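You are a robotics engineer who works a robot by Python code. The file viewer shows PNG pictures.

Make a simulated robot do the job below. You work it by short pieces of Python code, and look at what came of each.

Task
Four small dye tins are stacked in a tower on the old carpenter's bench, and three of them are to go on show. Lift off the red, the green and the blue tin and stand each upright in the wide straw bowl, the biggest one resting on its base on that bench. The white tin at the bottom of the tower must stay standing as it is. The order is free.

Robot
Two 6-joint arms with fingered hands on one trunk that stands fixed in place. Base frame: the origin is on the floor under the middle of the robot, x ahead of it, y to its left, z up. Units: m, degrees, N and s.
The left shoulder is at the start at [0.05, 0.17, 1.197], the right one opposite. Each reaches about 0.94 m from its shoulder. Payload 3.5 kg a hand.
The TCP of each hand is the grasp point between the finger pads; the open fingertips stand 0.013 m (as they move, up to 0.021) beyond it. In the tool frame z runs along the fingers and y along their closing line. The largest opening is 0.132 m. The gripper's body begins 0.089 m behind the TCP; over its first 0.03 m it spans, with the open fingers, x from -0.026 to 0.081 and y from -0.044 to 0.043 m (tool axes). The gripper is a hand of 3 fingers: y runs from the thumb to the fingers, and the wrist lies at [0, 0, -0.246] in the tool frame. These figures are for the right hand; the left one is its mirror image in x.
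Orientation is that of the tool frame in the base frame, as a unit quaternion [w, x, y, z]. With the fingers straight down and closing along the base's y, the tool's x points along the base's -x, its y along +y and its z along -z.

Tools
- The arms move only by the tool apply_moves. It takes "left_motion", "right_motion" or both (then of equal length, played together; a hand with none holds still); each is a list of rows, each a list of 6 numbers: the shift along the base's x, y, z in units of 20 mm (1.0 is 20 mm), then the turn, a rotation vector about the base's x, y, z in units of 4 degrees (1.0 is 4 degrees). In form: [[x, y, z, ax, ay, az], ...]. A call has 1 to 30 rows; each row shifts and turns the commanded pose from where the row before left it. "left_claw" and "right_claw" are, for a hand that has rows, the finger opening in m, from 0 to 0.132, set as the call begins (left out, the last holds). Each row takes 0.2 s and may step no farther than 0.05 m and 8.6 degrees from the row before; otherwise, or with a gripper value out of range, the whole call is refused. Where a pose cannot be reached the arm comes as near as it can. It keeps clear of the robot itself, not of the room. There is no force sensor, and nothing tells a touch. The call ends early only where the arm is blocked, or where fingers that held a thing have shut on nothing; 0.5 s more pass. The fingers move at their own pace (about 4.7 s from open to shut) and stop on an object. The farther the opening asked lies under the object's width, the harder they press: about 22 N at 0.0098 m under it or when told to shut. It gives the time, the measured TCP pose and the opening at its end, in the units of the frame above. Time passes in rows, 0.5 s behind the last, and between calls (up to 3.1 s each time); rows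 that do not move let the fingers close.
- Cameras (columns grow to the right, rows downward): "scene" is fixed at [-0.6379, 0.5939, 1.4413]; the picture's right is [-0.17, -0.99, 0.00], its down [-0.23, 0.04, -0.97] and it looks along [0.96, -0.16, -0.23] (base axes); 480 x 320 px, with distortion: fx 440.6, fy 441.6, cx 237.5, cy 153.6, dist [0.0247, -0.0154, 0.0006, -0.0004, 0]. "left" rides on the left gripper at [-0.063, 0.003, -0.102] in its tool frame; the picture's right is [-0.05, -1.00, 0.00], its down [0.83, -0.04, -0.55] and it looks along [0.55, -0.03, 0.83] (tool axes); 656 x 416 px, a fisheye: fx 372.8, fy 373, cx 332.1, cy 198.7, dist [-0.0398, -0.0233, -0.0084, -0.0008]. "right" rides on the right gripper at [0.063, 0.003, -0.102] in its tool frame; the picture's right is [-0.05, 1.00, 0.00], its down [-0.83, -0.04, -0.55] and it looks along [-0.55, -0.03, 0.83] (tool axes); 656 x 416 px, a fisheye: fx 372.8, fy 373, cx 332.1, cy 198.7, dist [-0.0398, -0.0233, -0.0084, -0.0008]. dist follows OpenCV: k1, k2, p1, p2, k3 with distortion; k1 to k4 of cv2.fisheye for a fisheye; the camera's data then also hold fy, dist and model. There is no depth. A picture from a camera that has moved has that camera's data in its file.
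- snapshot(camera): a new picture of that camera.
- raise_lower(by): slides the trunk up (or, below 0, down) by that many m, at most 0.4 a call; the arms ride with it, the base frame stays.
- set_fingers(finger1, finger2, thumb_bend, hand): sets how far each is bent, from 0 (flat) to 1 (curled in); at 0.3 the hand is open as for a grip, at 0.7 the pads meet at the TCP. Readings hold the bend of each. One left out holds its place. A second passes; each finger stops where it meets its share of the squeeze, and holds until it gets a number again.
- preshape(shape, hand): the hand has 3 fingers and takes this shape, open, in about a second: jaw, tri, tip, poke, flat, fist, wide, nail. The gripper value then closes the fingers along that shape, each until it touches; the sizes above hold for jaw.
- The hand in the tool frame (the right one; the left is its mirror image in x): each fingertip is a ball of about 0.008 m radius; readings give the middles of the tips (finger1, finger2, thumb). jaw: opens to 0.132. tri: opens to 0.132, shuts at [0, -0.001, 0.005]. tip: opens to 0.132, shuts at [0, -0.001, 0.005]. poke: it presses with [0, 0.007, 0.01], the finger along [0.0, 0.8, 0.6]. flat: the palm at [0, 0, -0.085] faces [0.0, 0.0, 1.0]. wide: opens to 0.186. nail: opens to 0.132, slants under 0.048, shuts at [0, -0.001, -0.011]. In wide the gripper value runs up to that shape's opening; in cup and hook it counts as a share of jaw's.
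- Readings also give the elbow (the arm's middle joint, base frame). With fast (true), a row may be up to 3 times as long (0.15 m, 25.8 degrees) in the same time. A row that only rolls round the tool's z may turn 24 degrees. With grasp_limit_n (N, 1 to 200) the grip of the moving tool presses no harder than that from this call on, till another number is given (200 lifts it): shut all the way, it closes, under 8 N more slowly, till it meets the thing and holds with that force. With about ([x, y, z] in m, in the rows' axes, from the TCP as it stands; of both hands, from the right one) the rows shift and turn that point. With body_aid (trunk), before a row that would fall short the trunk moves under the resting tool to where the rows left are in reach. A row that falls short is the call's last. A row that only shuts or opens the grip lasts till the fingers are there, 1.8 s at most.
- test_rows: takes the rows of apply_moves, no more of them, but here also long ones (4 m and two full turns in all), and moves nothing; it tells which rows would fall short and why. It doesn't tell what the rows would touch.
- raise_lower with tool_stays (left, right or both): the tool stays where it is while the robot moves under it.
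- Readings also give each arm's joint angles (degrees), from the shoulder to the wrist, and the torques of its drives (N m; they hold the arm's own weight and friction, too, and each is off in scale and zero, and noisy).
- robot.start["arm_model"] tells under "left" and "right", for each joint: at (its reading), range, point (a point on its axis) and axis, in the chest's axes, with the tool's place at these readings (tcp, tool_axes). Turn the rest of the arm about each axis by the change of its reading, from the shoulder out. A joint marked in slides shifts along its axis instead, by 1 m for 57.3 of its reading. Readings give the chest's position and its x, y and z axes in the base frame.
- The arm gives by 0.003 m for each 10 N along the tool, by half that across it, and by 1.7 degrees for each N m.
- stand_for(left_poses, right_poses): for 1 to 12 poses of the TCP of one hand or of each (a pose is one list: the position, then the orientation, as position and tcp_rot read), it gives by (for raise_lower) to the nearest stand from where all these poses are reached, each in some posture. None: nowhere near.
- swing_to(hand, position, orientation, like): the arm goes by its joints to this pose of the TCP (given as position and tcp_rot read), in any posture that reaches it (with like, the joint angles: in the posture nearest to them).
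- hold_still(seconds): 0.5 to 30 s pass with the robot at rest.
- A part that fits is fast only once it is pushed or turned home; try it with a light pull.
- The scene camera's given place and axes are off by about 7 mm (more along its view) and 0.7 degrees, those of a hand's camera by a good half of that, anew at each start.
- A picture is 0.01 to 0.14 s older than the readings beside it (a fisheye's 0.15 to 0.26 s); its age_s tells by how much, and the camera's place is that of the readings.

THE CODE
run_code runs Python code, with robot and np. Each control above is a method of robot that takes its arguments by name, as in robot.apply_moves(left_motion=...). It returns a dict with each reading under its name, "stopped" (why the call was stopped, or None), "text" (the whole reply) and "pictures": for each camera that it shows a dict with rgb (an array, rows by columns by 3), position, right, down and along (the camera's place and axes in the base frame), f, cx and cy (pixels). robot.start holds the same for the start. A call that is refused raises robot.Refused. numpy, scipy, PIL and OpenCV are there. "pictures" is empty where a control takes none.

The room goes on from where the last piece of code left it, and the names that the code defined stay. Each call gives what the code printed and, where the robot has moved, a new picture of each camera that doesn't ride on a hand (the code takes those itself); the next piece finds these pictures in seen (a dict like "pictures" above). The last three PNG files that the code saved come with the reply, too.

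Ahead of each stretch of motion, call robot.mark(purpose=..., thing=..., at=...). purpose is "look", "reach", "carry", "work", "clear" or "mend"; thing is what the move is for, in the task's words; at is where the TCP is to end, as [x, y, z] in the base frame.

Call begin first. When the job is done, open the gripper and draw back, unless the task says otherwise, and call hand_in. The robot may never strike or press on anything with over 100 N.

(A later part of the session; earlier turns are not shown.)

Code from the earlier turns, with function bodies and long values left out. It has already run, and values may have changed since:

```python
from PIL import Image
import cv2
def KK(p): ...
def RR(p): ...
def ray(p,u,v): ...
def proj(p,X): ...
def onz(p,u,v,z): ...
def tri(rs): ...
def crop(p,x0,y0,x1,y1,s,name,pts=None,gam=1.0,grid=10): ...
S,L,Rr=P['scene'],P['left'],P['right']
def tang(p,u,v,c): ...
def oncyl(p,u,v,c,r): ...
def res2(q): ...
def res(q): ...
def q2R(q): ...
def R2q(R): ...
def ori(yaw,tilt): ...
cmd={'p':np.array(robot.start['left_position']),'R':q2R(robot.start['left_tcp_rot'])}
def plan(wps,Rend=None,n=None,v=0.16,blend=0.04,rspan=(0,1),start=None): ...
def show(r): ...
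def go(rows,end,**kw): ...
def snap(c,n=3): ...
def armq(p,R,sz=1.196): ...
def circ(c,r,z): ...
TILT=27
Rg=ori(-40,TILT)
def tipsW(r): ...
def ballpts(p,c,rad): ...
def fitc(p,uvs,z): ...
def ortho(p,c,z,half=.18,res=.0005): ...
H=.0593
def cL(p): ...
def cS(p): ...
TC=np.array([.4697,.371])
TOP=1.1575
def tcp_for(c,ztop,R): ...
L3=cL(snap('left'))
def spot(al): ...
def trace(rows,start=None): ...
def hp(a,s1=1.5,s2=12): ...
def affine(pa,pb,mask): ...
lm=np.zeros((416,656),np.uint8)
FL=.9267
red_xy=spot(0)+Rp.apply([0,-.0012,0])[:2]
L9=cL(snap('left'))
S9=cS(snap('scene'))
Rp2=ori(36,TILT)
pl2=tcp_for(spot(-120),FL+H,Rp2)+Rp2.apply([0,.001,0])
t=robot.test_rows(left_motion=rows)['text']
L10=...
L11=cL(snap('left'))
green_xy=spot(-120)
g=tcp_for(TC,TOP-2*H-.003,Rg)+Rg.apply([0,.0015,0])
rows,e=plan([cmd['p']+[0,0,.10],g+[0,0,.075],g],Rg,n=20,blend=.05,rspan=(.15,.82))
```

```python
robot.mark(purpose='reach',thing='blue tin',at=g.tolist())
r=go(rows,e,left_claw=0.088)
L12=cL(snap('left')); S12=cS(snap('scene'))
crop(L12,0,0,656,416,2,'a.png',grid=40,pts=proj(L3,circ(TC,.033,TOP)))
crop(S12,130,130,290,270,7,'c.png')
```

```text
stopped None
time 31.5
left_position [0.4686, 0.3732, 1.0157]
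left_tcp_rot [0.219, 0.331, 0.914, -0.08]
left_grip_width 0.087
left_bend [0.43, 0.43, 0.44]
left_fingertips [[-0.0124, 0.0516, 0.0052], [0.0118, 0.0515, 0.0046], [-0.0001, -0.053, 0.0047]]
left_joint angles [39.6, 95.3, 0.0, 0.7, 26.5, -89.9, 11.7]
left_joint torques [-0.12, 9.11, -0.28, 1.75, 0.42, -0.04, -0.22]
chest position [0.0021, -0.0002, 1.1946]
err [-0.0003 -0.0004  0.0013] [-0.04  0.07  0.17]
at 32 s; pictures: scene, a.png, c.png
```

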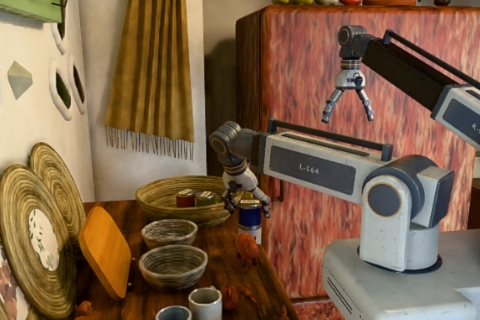

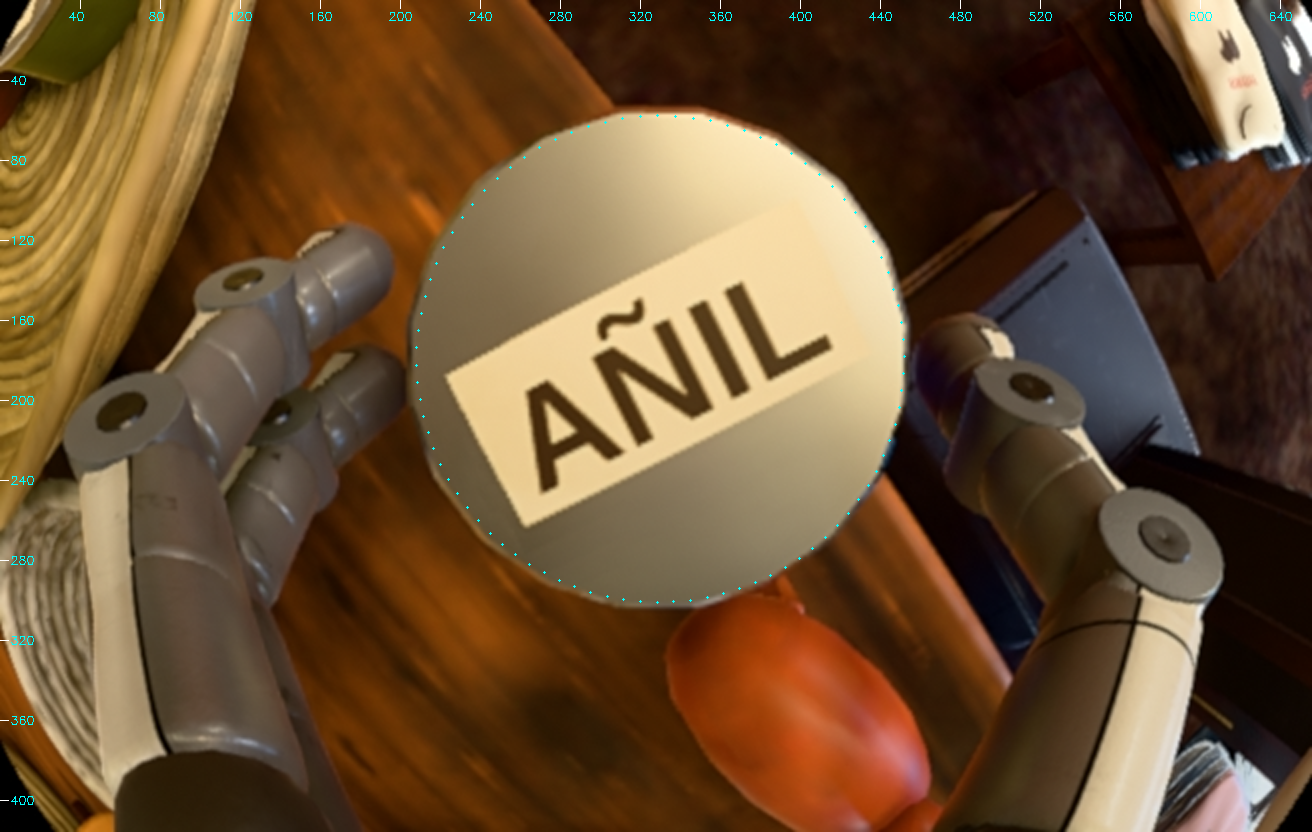

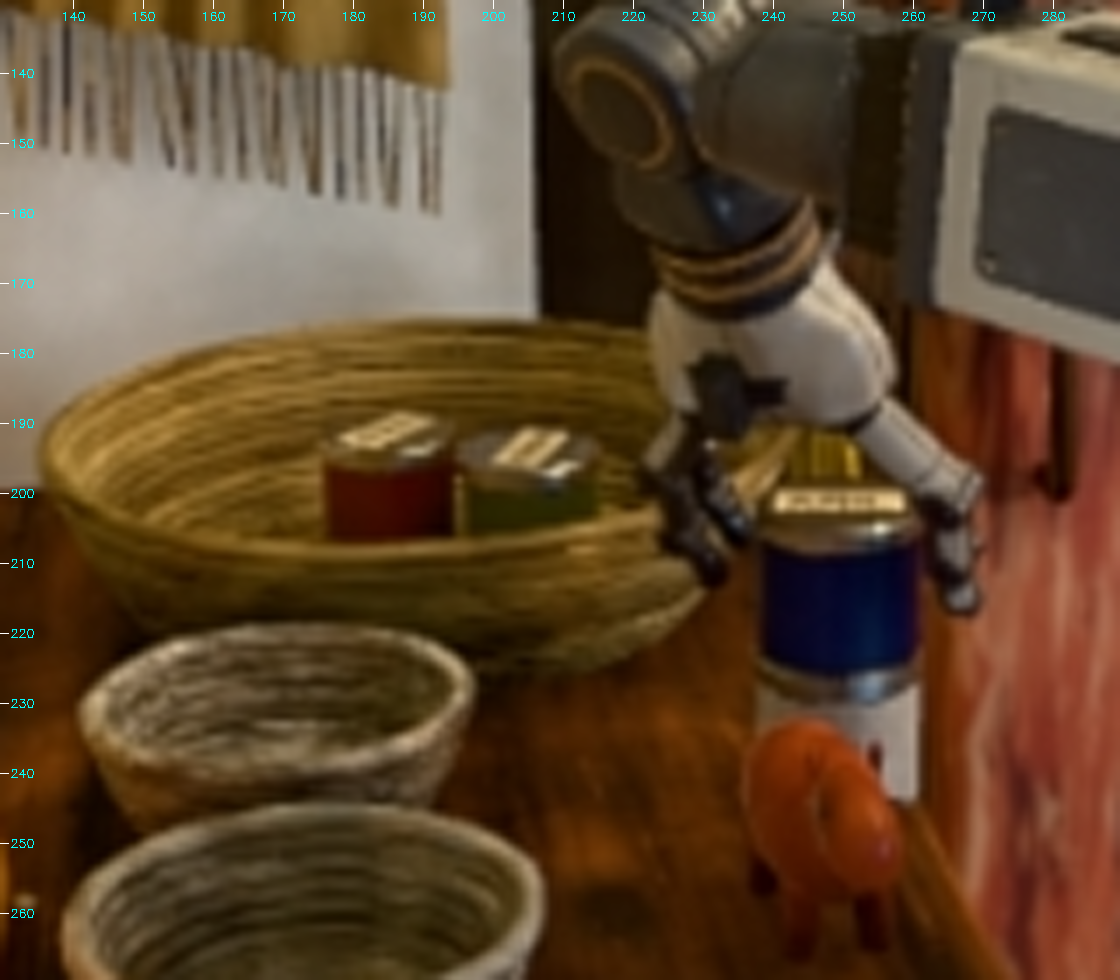

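```python
robot.mark(purpose='reach',thing='blue tin',at=cmd['p'].tolist())
r=go([[0]*6]*6,dict(cmd),left_claw=0.045,grasp_limit_n=15)
L13=cL(snap('left')); S13=cS(snap('scene'))
crop(L13,180,30,490,330,3,'a.png',grid=20,pts=proj(L3,circ(TC,.033,TOP)))
crop(S13,215,160,300,270,9,'c.png')
blue_xy=spot(120)+[0,.002]
Rp3=ori(-25,TILT); pl3=tcp_for(blue_xy,FL+H,Rp3)+Rp3.apply([0,.001,0]); print(pl3)
for o in (red_xy,green_xy): print(np.linalg.norm((pl3+Rp3.apply([[-.012,.052,.005],[.012,.052,.005],[0,-.053,.004]]))[:,:2]-o,axis=1),np.linalg.norm(blue_xy-o))
rows,e=plan([cmd['p']+[0,0,.065],pl3+[-.008,.002,.115],pl3-[0,0,.001]],Rp3,n=19,blend=.05,rspan=(.15,.75))
trace(rows);print(robot.test_rows(left_motion=rows)['text'])
```

```text
stopped None
time 33.7
left_position [0.4687, 0.3732, 1.0157]
left_tcp_rot [0.219, 0.331, 0.914, -0.08]
left_grip_width 0.0562
left_bend [0.54, 0.54, 0.52]
left_fingertips [[-0.0119, 0.0347, 0.0054], [0.012, 0.0357, 0.0061], [0.0002, -0.0381, 0.0041]]
left_joint angles [39.6, 95.3, 0.0, 0.7, 26.5, -89.9, 11.7]
left_joint torques [-0.5, 9.45, -0.01, 1.55, 0.53, -0.11, -0.19]
chest position [0.0022, -0.0002, 1.1946]
err [-0.0002 -0.0004  0.0013] [-0.04  0.07  0.17]
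[0.68053985 0.5437425  0.96445503]
[0.06813216 0.08817352 0.10730961] 0.07772257592842993
[0.11489328 0.12597844 0.06293211] 0.07972636065049221
[0.469 0.374 1.02 ] [ 0.434  5.713 90.486] 0.0
[0.469 0.374 1.03 ] [ 0.435  7.078 91.708] 0.0
[0.469 0.374 1.045] [ 0.437  9.025 93.449] 0.0
[0.473 0.377 1.064] [ 0.445 11.251 95.441] 0.0
[0.487 0.389 1.076] [ 0.465 12.329 96.106] 0.7
[0.507 0.406 1.079] [ 0.488 12.126 95.212] 1.6
[0.529 0.424 1.079] [ 0.513 11.529 93.895] 1.7
[0.552 0.444 1.079] [ 0.54  10.95  92.546] 1.9
[0.577 0.465 1.079] [ 0.568 10.407 91.202] 1.9
[0.602 0.486 1.079] [ 0.596  9.908 89.892] 2.0
[0.626 0.506 1.079] [ 0.624  9.459 88.646] 1.9
[0.649 0.526 1.077] [ 0.651  8.855 87.291] 1.9
[0.668 0.54  1.061] [ 0.669  7.231 85.142] 1.5
[0.675 0.545 1.037] [ 0.675  5.076 83.134] 0.0
[0.677 0.545 1.014] [ 0.675  3.127 81.312] 0.0
[0.678 0.544 0.994] [ 0.675  1.499 79.791] 0.0
[0.679 0.544 0.98 ] [ 0.675  0.23  78.607] 0.0
[0.68  0.544 0.969] [ 0.676 -0.652 77.784] 0.0
[0.681 0.544 0.963] [ 0.676 -1.132 77.336] 0.0
every row is in reach
left fingertips at the last pose, as now bent (base frame): [[0.707, 0.57, 0.965], [0.687, 0.579, 0.954], [0.666, 0.508, 0.961]]
at 34 s; pictures: scene, a.png, c.png
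```

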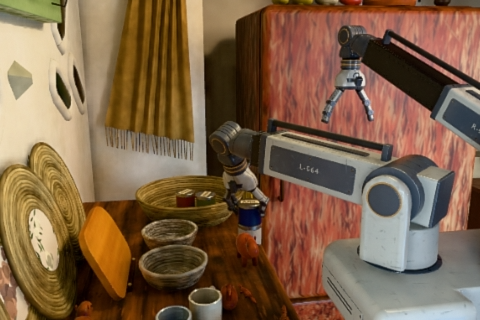

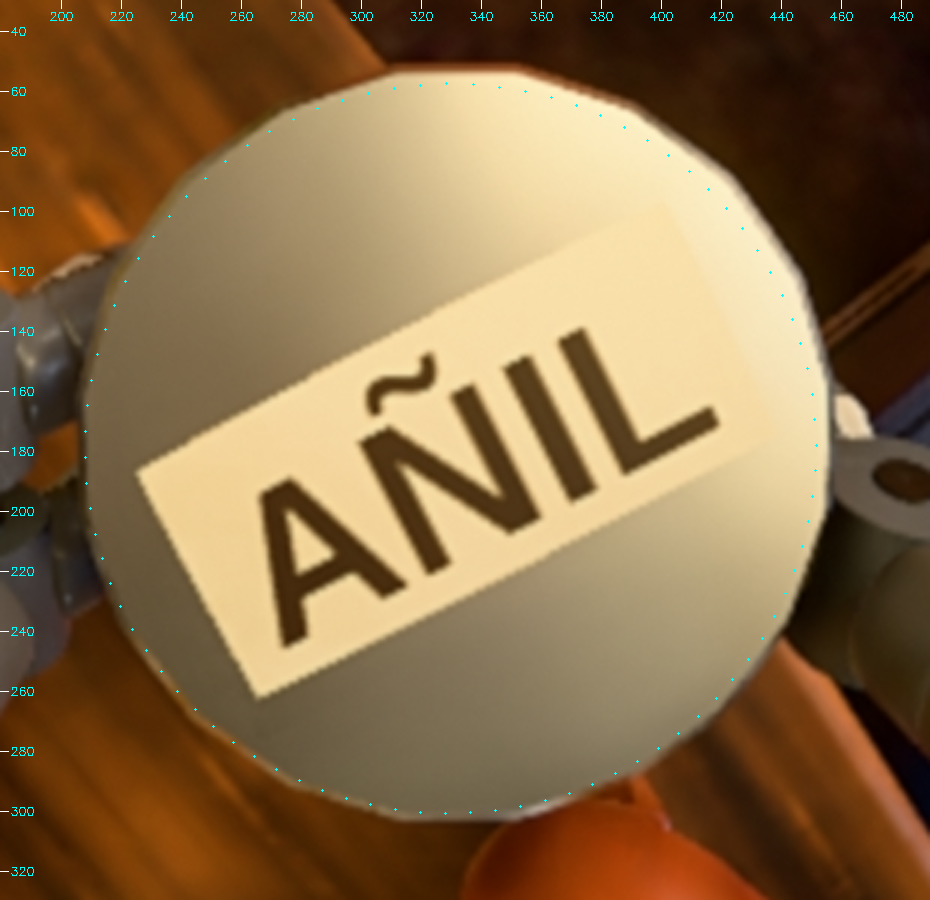

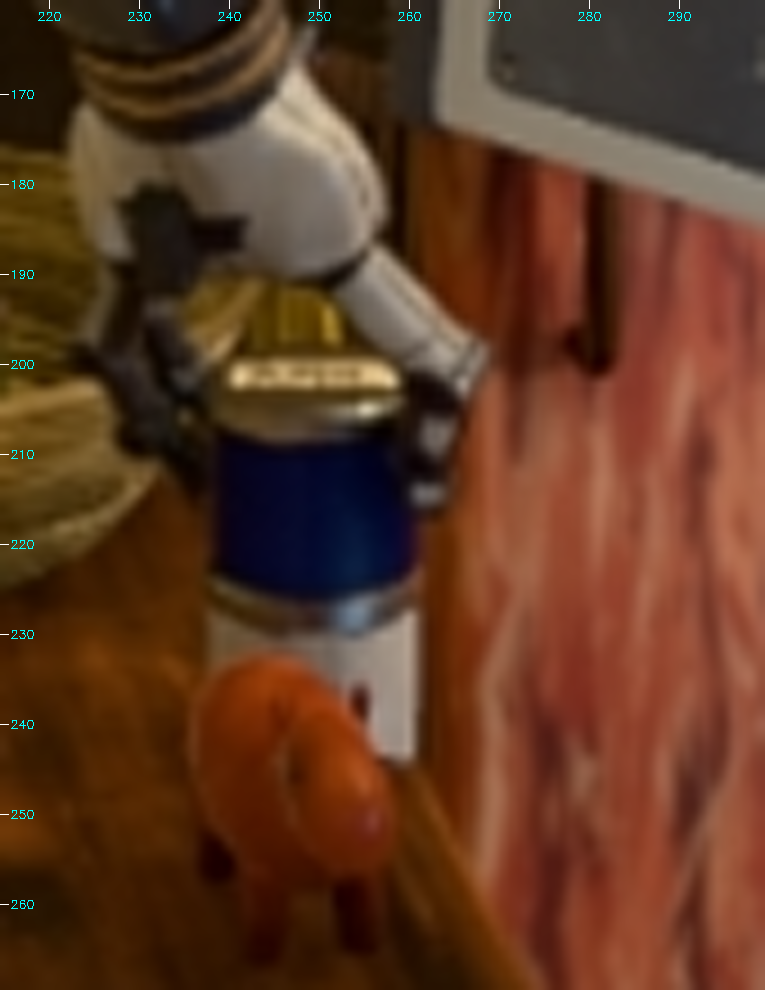

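```python
rows,e=plan([cmd['p']+[0,0,.065],pl3+[-.008,.002,.115],pl3-[0,0,.002]],Rp3,n=19,blend=.05,rspan=(.15,.75))
robot.mark(purpose='carry',thing='blue tin',at=e['p'].tolist())
r=go(rows,e)
L14=cL(snap('left')); S14=cS(snap('scene'))
crop(L14,0,0,656,416,2,'a.png',grid=40,pts=proj(L3,circ(TC,.033,TOP)))
crop(S14,130,130,290,270,7,'c.png')
```

```text
stopped None
time 37.8
left_position [0.6797, 0.5426, 0.9632]
left_tcp_rot [0.229, 0.213, 0.948, -0.051]
left_grip_width 0.0562
left_bend [0.54, 0.54, 0.52]
left_fingertips [[-0.0119, 0.0347, 0.0054], [0.012, 0.0357, 0.0061], [0.0002, -0.0381, 0.0041]]
left_joint angles [38.5, 89.0, 0.0, 14.5, 24.8, -77.2, 23.2]
left_joint torques [-0.47, 15.92, -0.2, -1.28, 0.42, 0.0, -0.16]
chest position [0.0008, 0.0005, 1.1962]
err [-0.0008 -0.0011  0.0007] [-0.02 -0.16 -0.31]
at 38 s; pictures: scene, a.png, c.png
```

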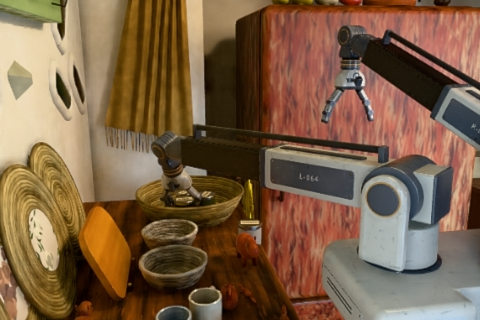

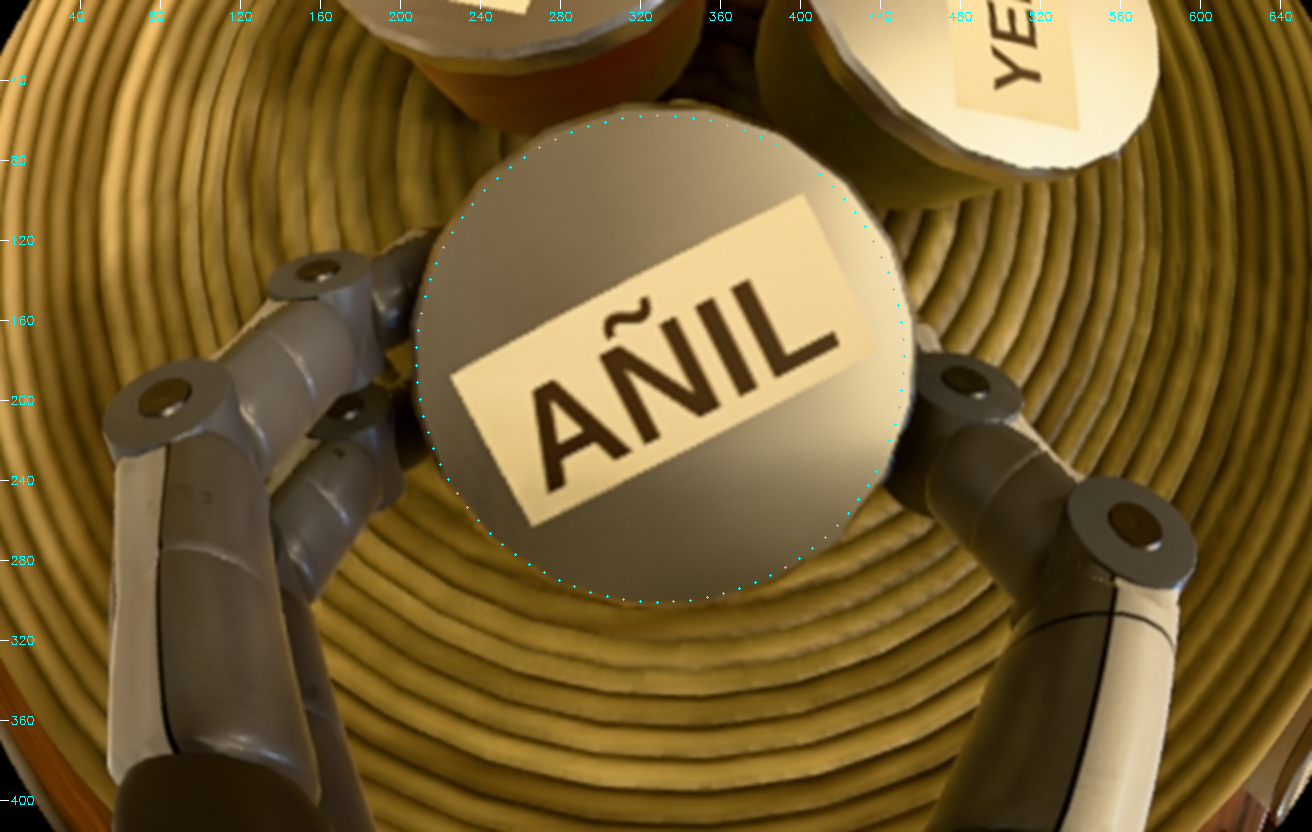

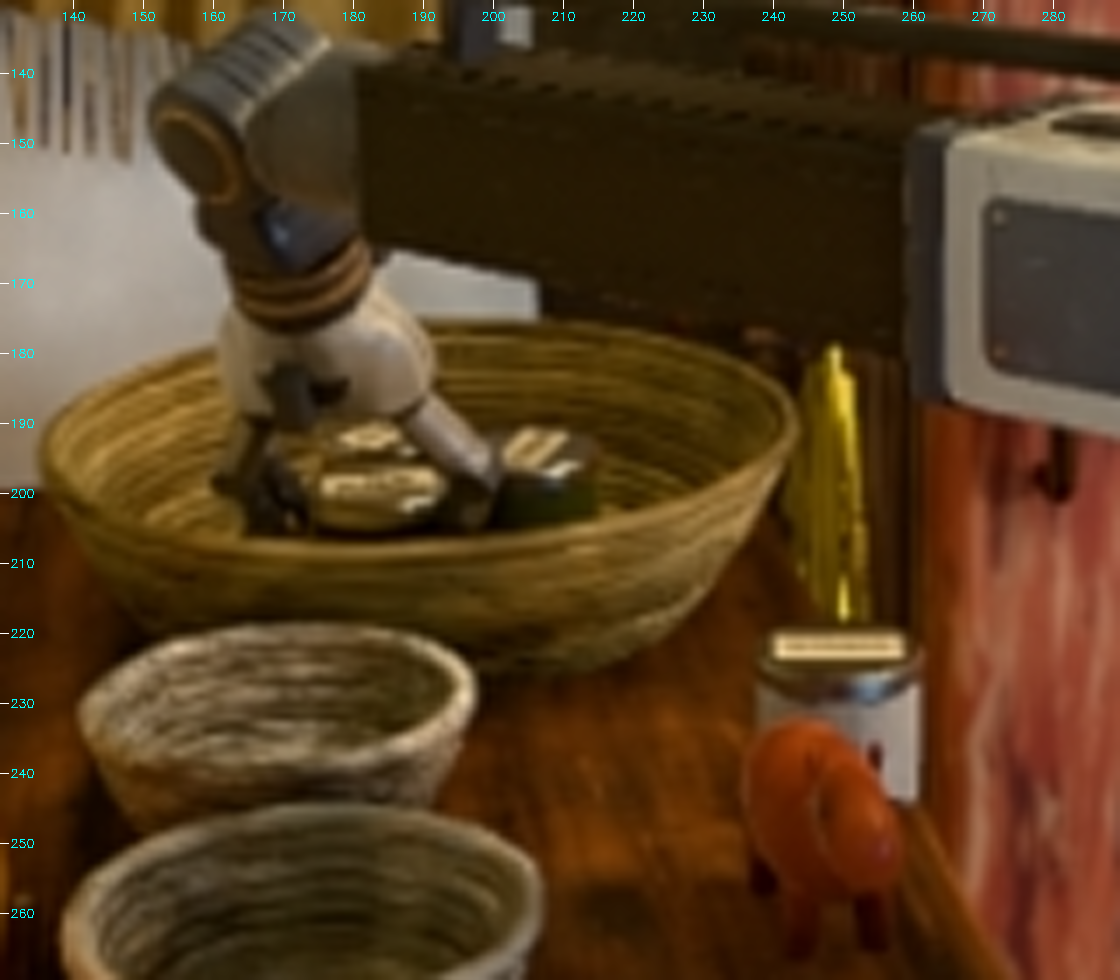

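```python
end=np.array([.665,.51,1.15])
robot.mark(purpose='clear',thing='blue tin',at=end.tolist())
r=go([[0]*6],dict(cmd),left_claw=0.085)
L15=cL(snap('left')); af=affine(L14,L15,lm); print(af)
rows,e=plan([cmd['p']+[0,0,.10],end],n=9,blend=.04)
t=robot.test_rows(left_motion=rows)['text'];print(t)
if t.startswith('every') and np.abs(af[2]).max()<15:
    r=go(rows,e)
L16=cL(snap('left')); S16=cS(snap('scene',5))
crop(L16,0,0,656,416,2,'a.png',grid=40,pts=proj(L16,np.vstack([circ(c,.033,FL+H)[::4] for c in (red_xy,green_xy,blue_xy)]+[circ(TC,.033,TOP-3*H)[::4]])))
Image.fromarray(cv2.resize(np.hstack([S['rgb'][120:,:310],S16['rgb'][120:,:310]]),None,fx=2.5,fy=2.5,interpolation=cv2.INTER_CUBIC)).save('b.png')
crop(S16,130,160,290,270,7,'c.png')
```

```text
stopped None
time 39.2
left_position [0.6796, 0.5426, 0.9635]
left_tcp_rot [0.229, 0.213, 0.949, -0.05]
left_grip_width 0.0833
left_bend [0.44, 0.44, 0.45]
left_fingertips [[-0.0119, 0.0495, 0.0059], [0.0122, 0.0503, 0.0054], [-0.0006, -0.0506, 0.0037]]
left_joint angles [38.5, 89.0, 0.0, 14.5, 24.7, -77.2, 23.3]
left_joint torques [-0.46, 15.3, 0.32, -1.25, 0.44, -0.03, -0.2]
chest position [0.0008, 0.0005, 1.1962]
err [-0.0009 -0.0011  0.001 ] [ 0.1  -0.15 -0.26]
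(0.999, [[0.9965999722480774, -0.0024999999441206455], [0.0010999999940395355, 1.000100016593933]], array([ 0.26, -1.53]))
every row is in reach
left fingertips at the last pose, as now bent (base frame): [[0.698, 0.549, 1.151], [0.678, 0.559, 1.141], [0.645, 0.463, 1.147]]
stopped None
time 41.4
left_position [0.6638, 0.5089, 1.1508]
left_tcp_rot [0.229, 0.213, 0.949, -0.05]
left_grip_width 0.0836
left_bend [0.44, 0.44, 0.45]
left_fingertips [[-0.0119, 0.0495, 0.0059], [0.0122, 0.0503, 0.0054], [-0.0006, -0.0506, 0.0037]]
left_joint angles [37.0, 105.3, 0.0, 13.9, 23.7, -91.5, 31.3]
left_joint torques [-0.49, 14.63, -0.34, 5.84, 0.5, 0.04, -0.24]
chest position [0.0008, 0.0004, 1.1962]
err [-0.0012 -0.0011  0.0008] [ 0.1  -0.15 -0.26]
at 41 s; pictures: scene, a.png, b.png, c.png
```

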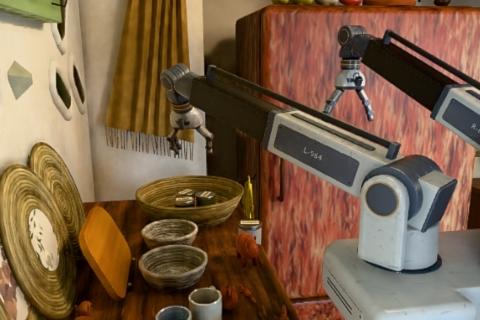

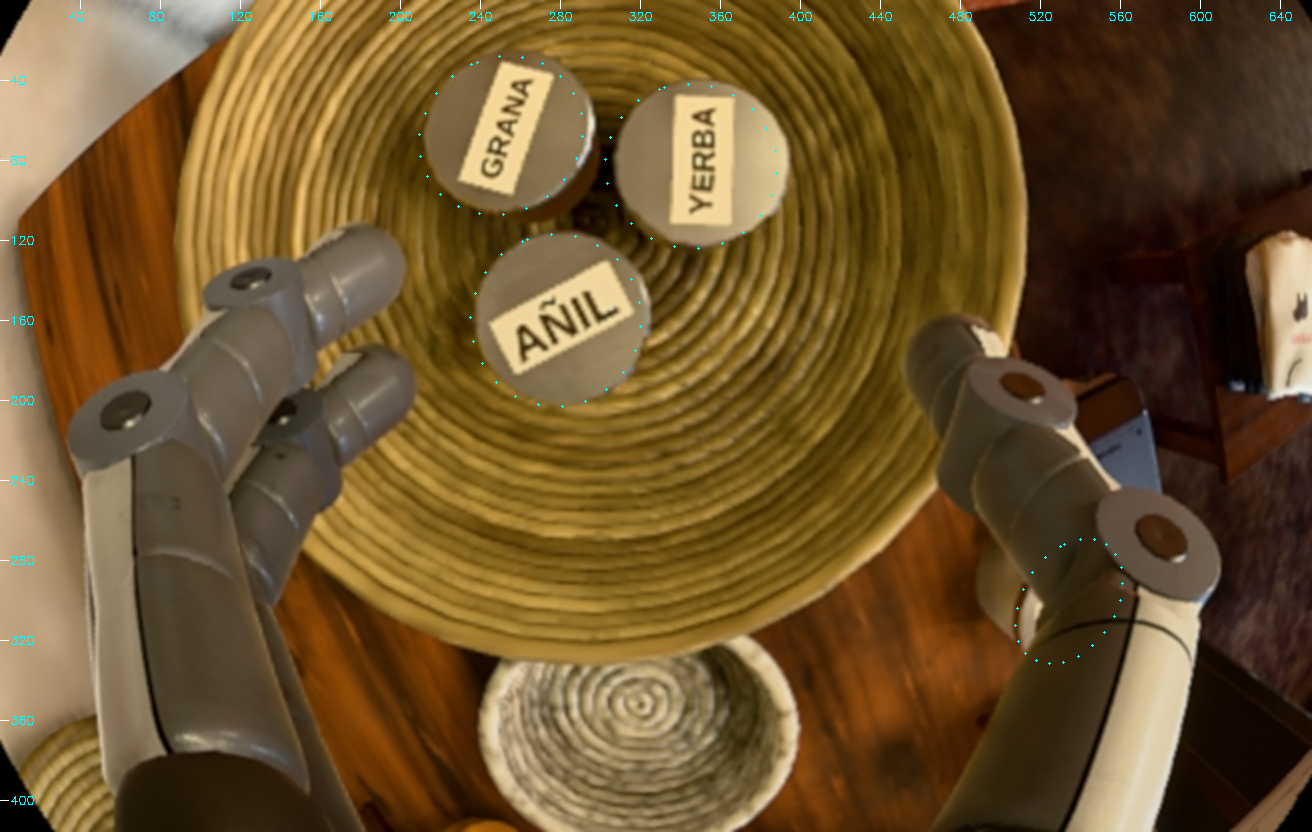

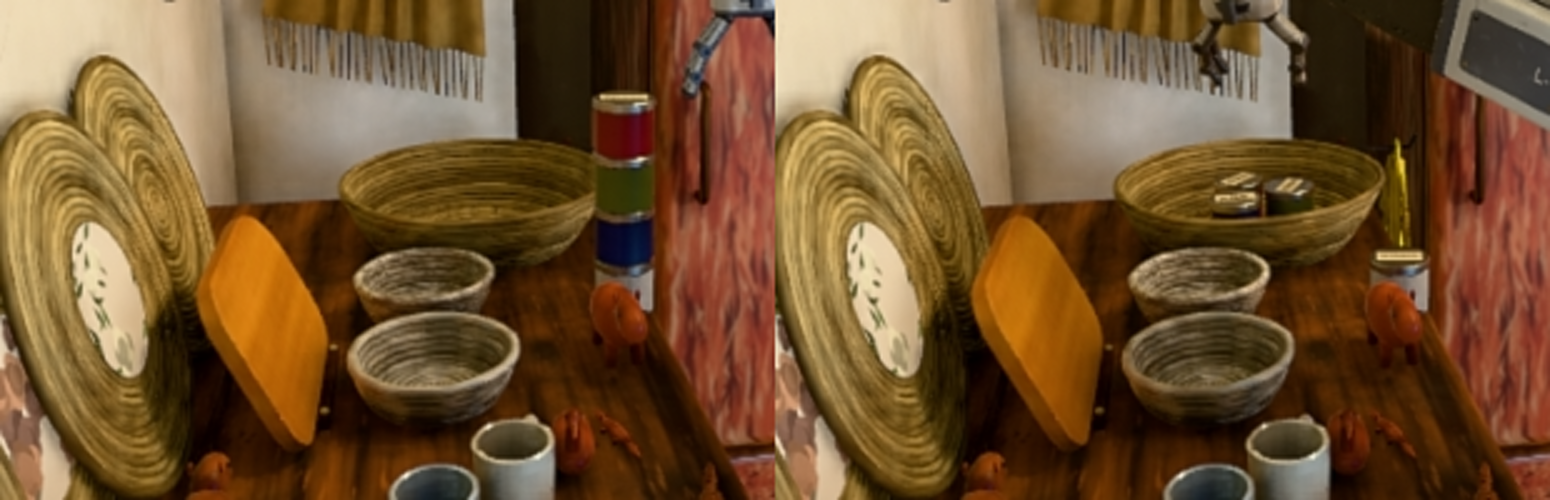

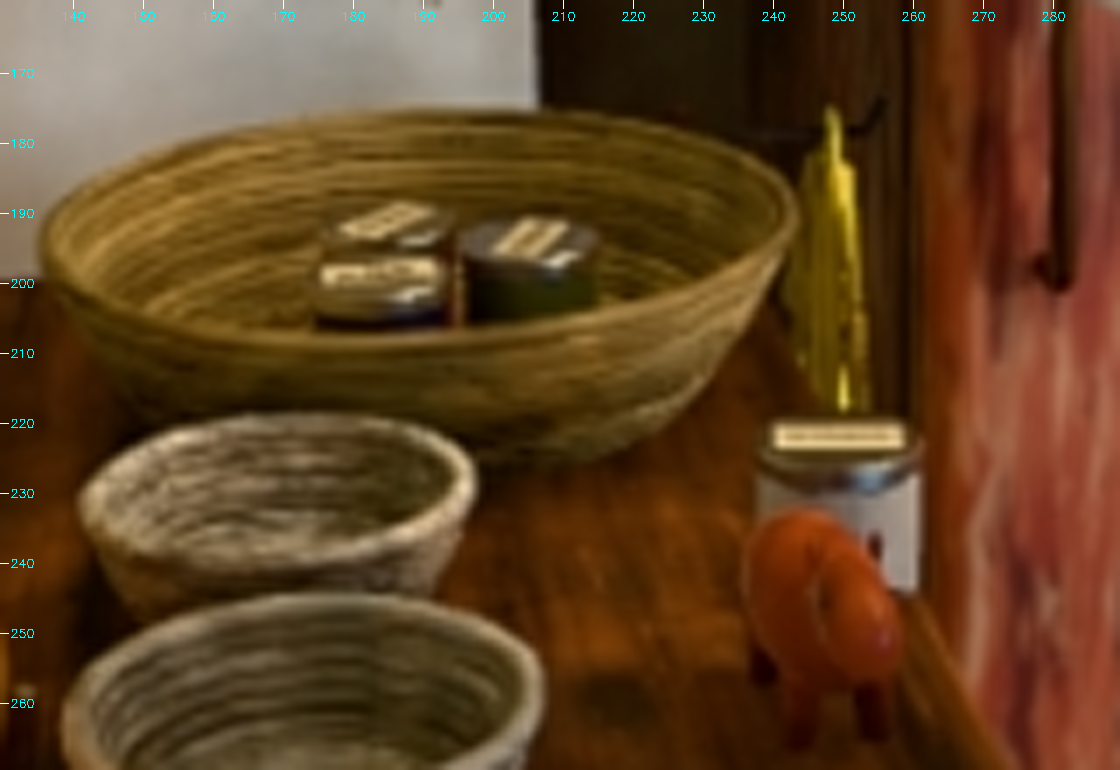

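Request:
hand_in()

```text
Handed in.
```

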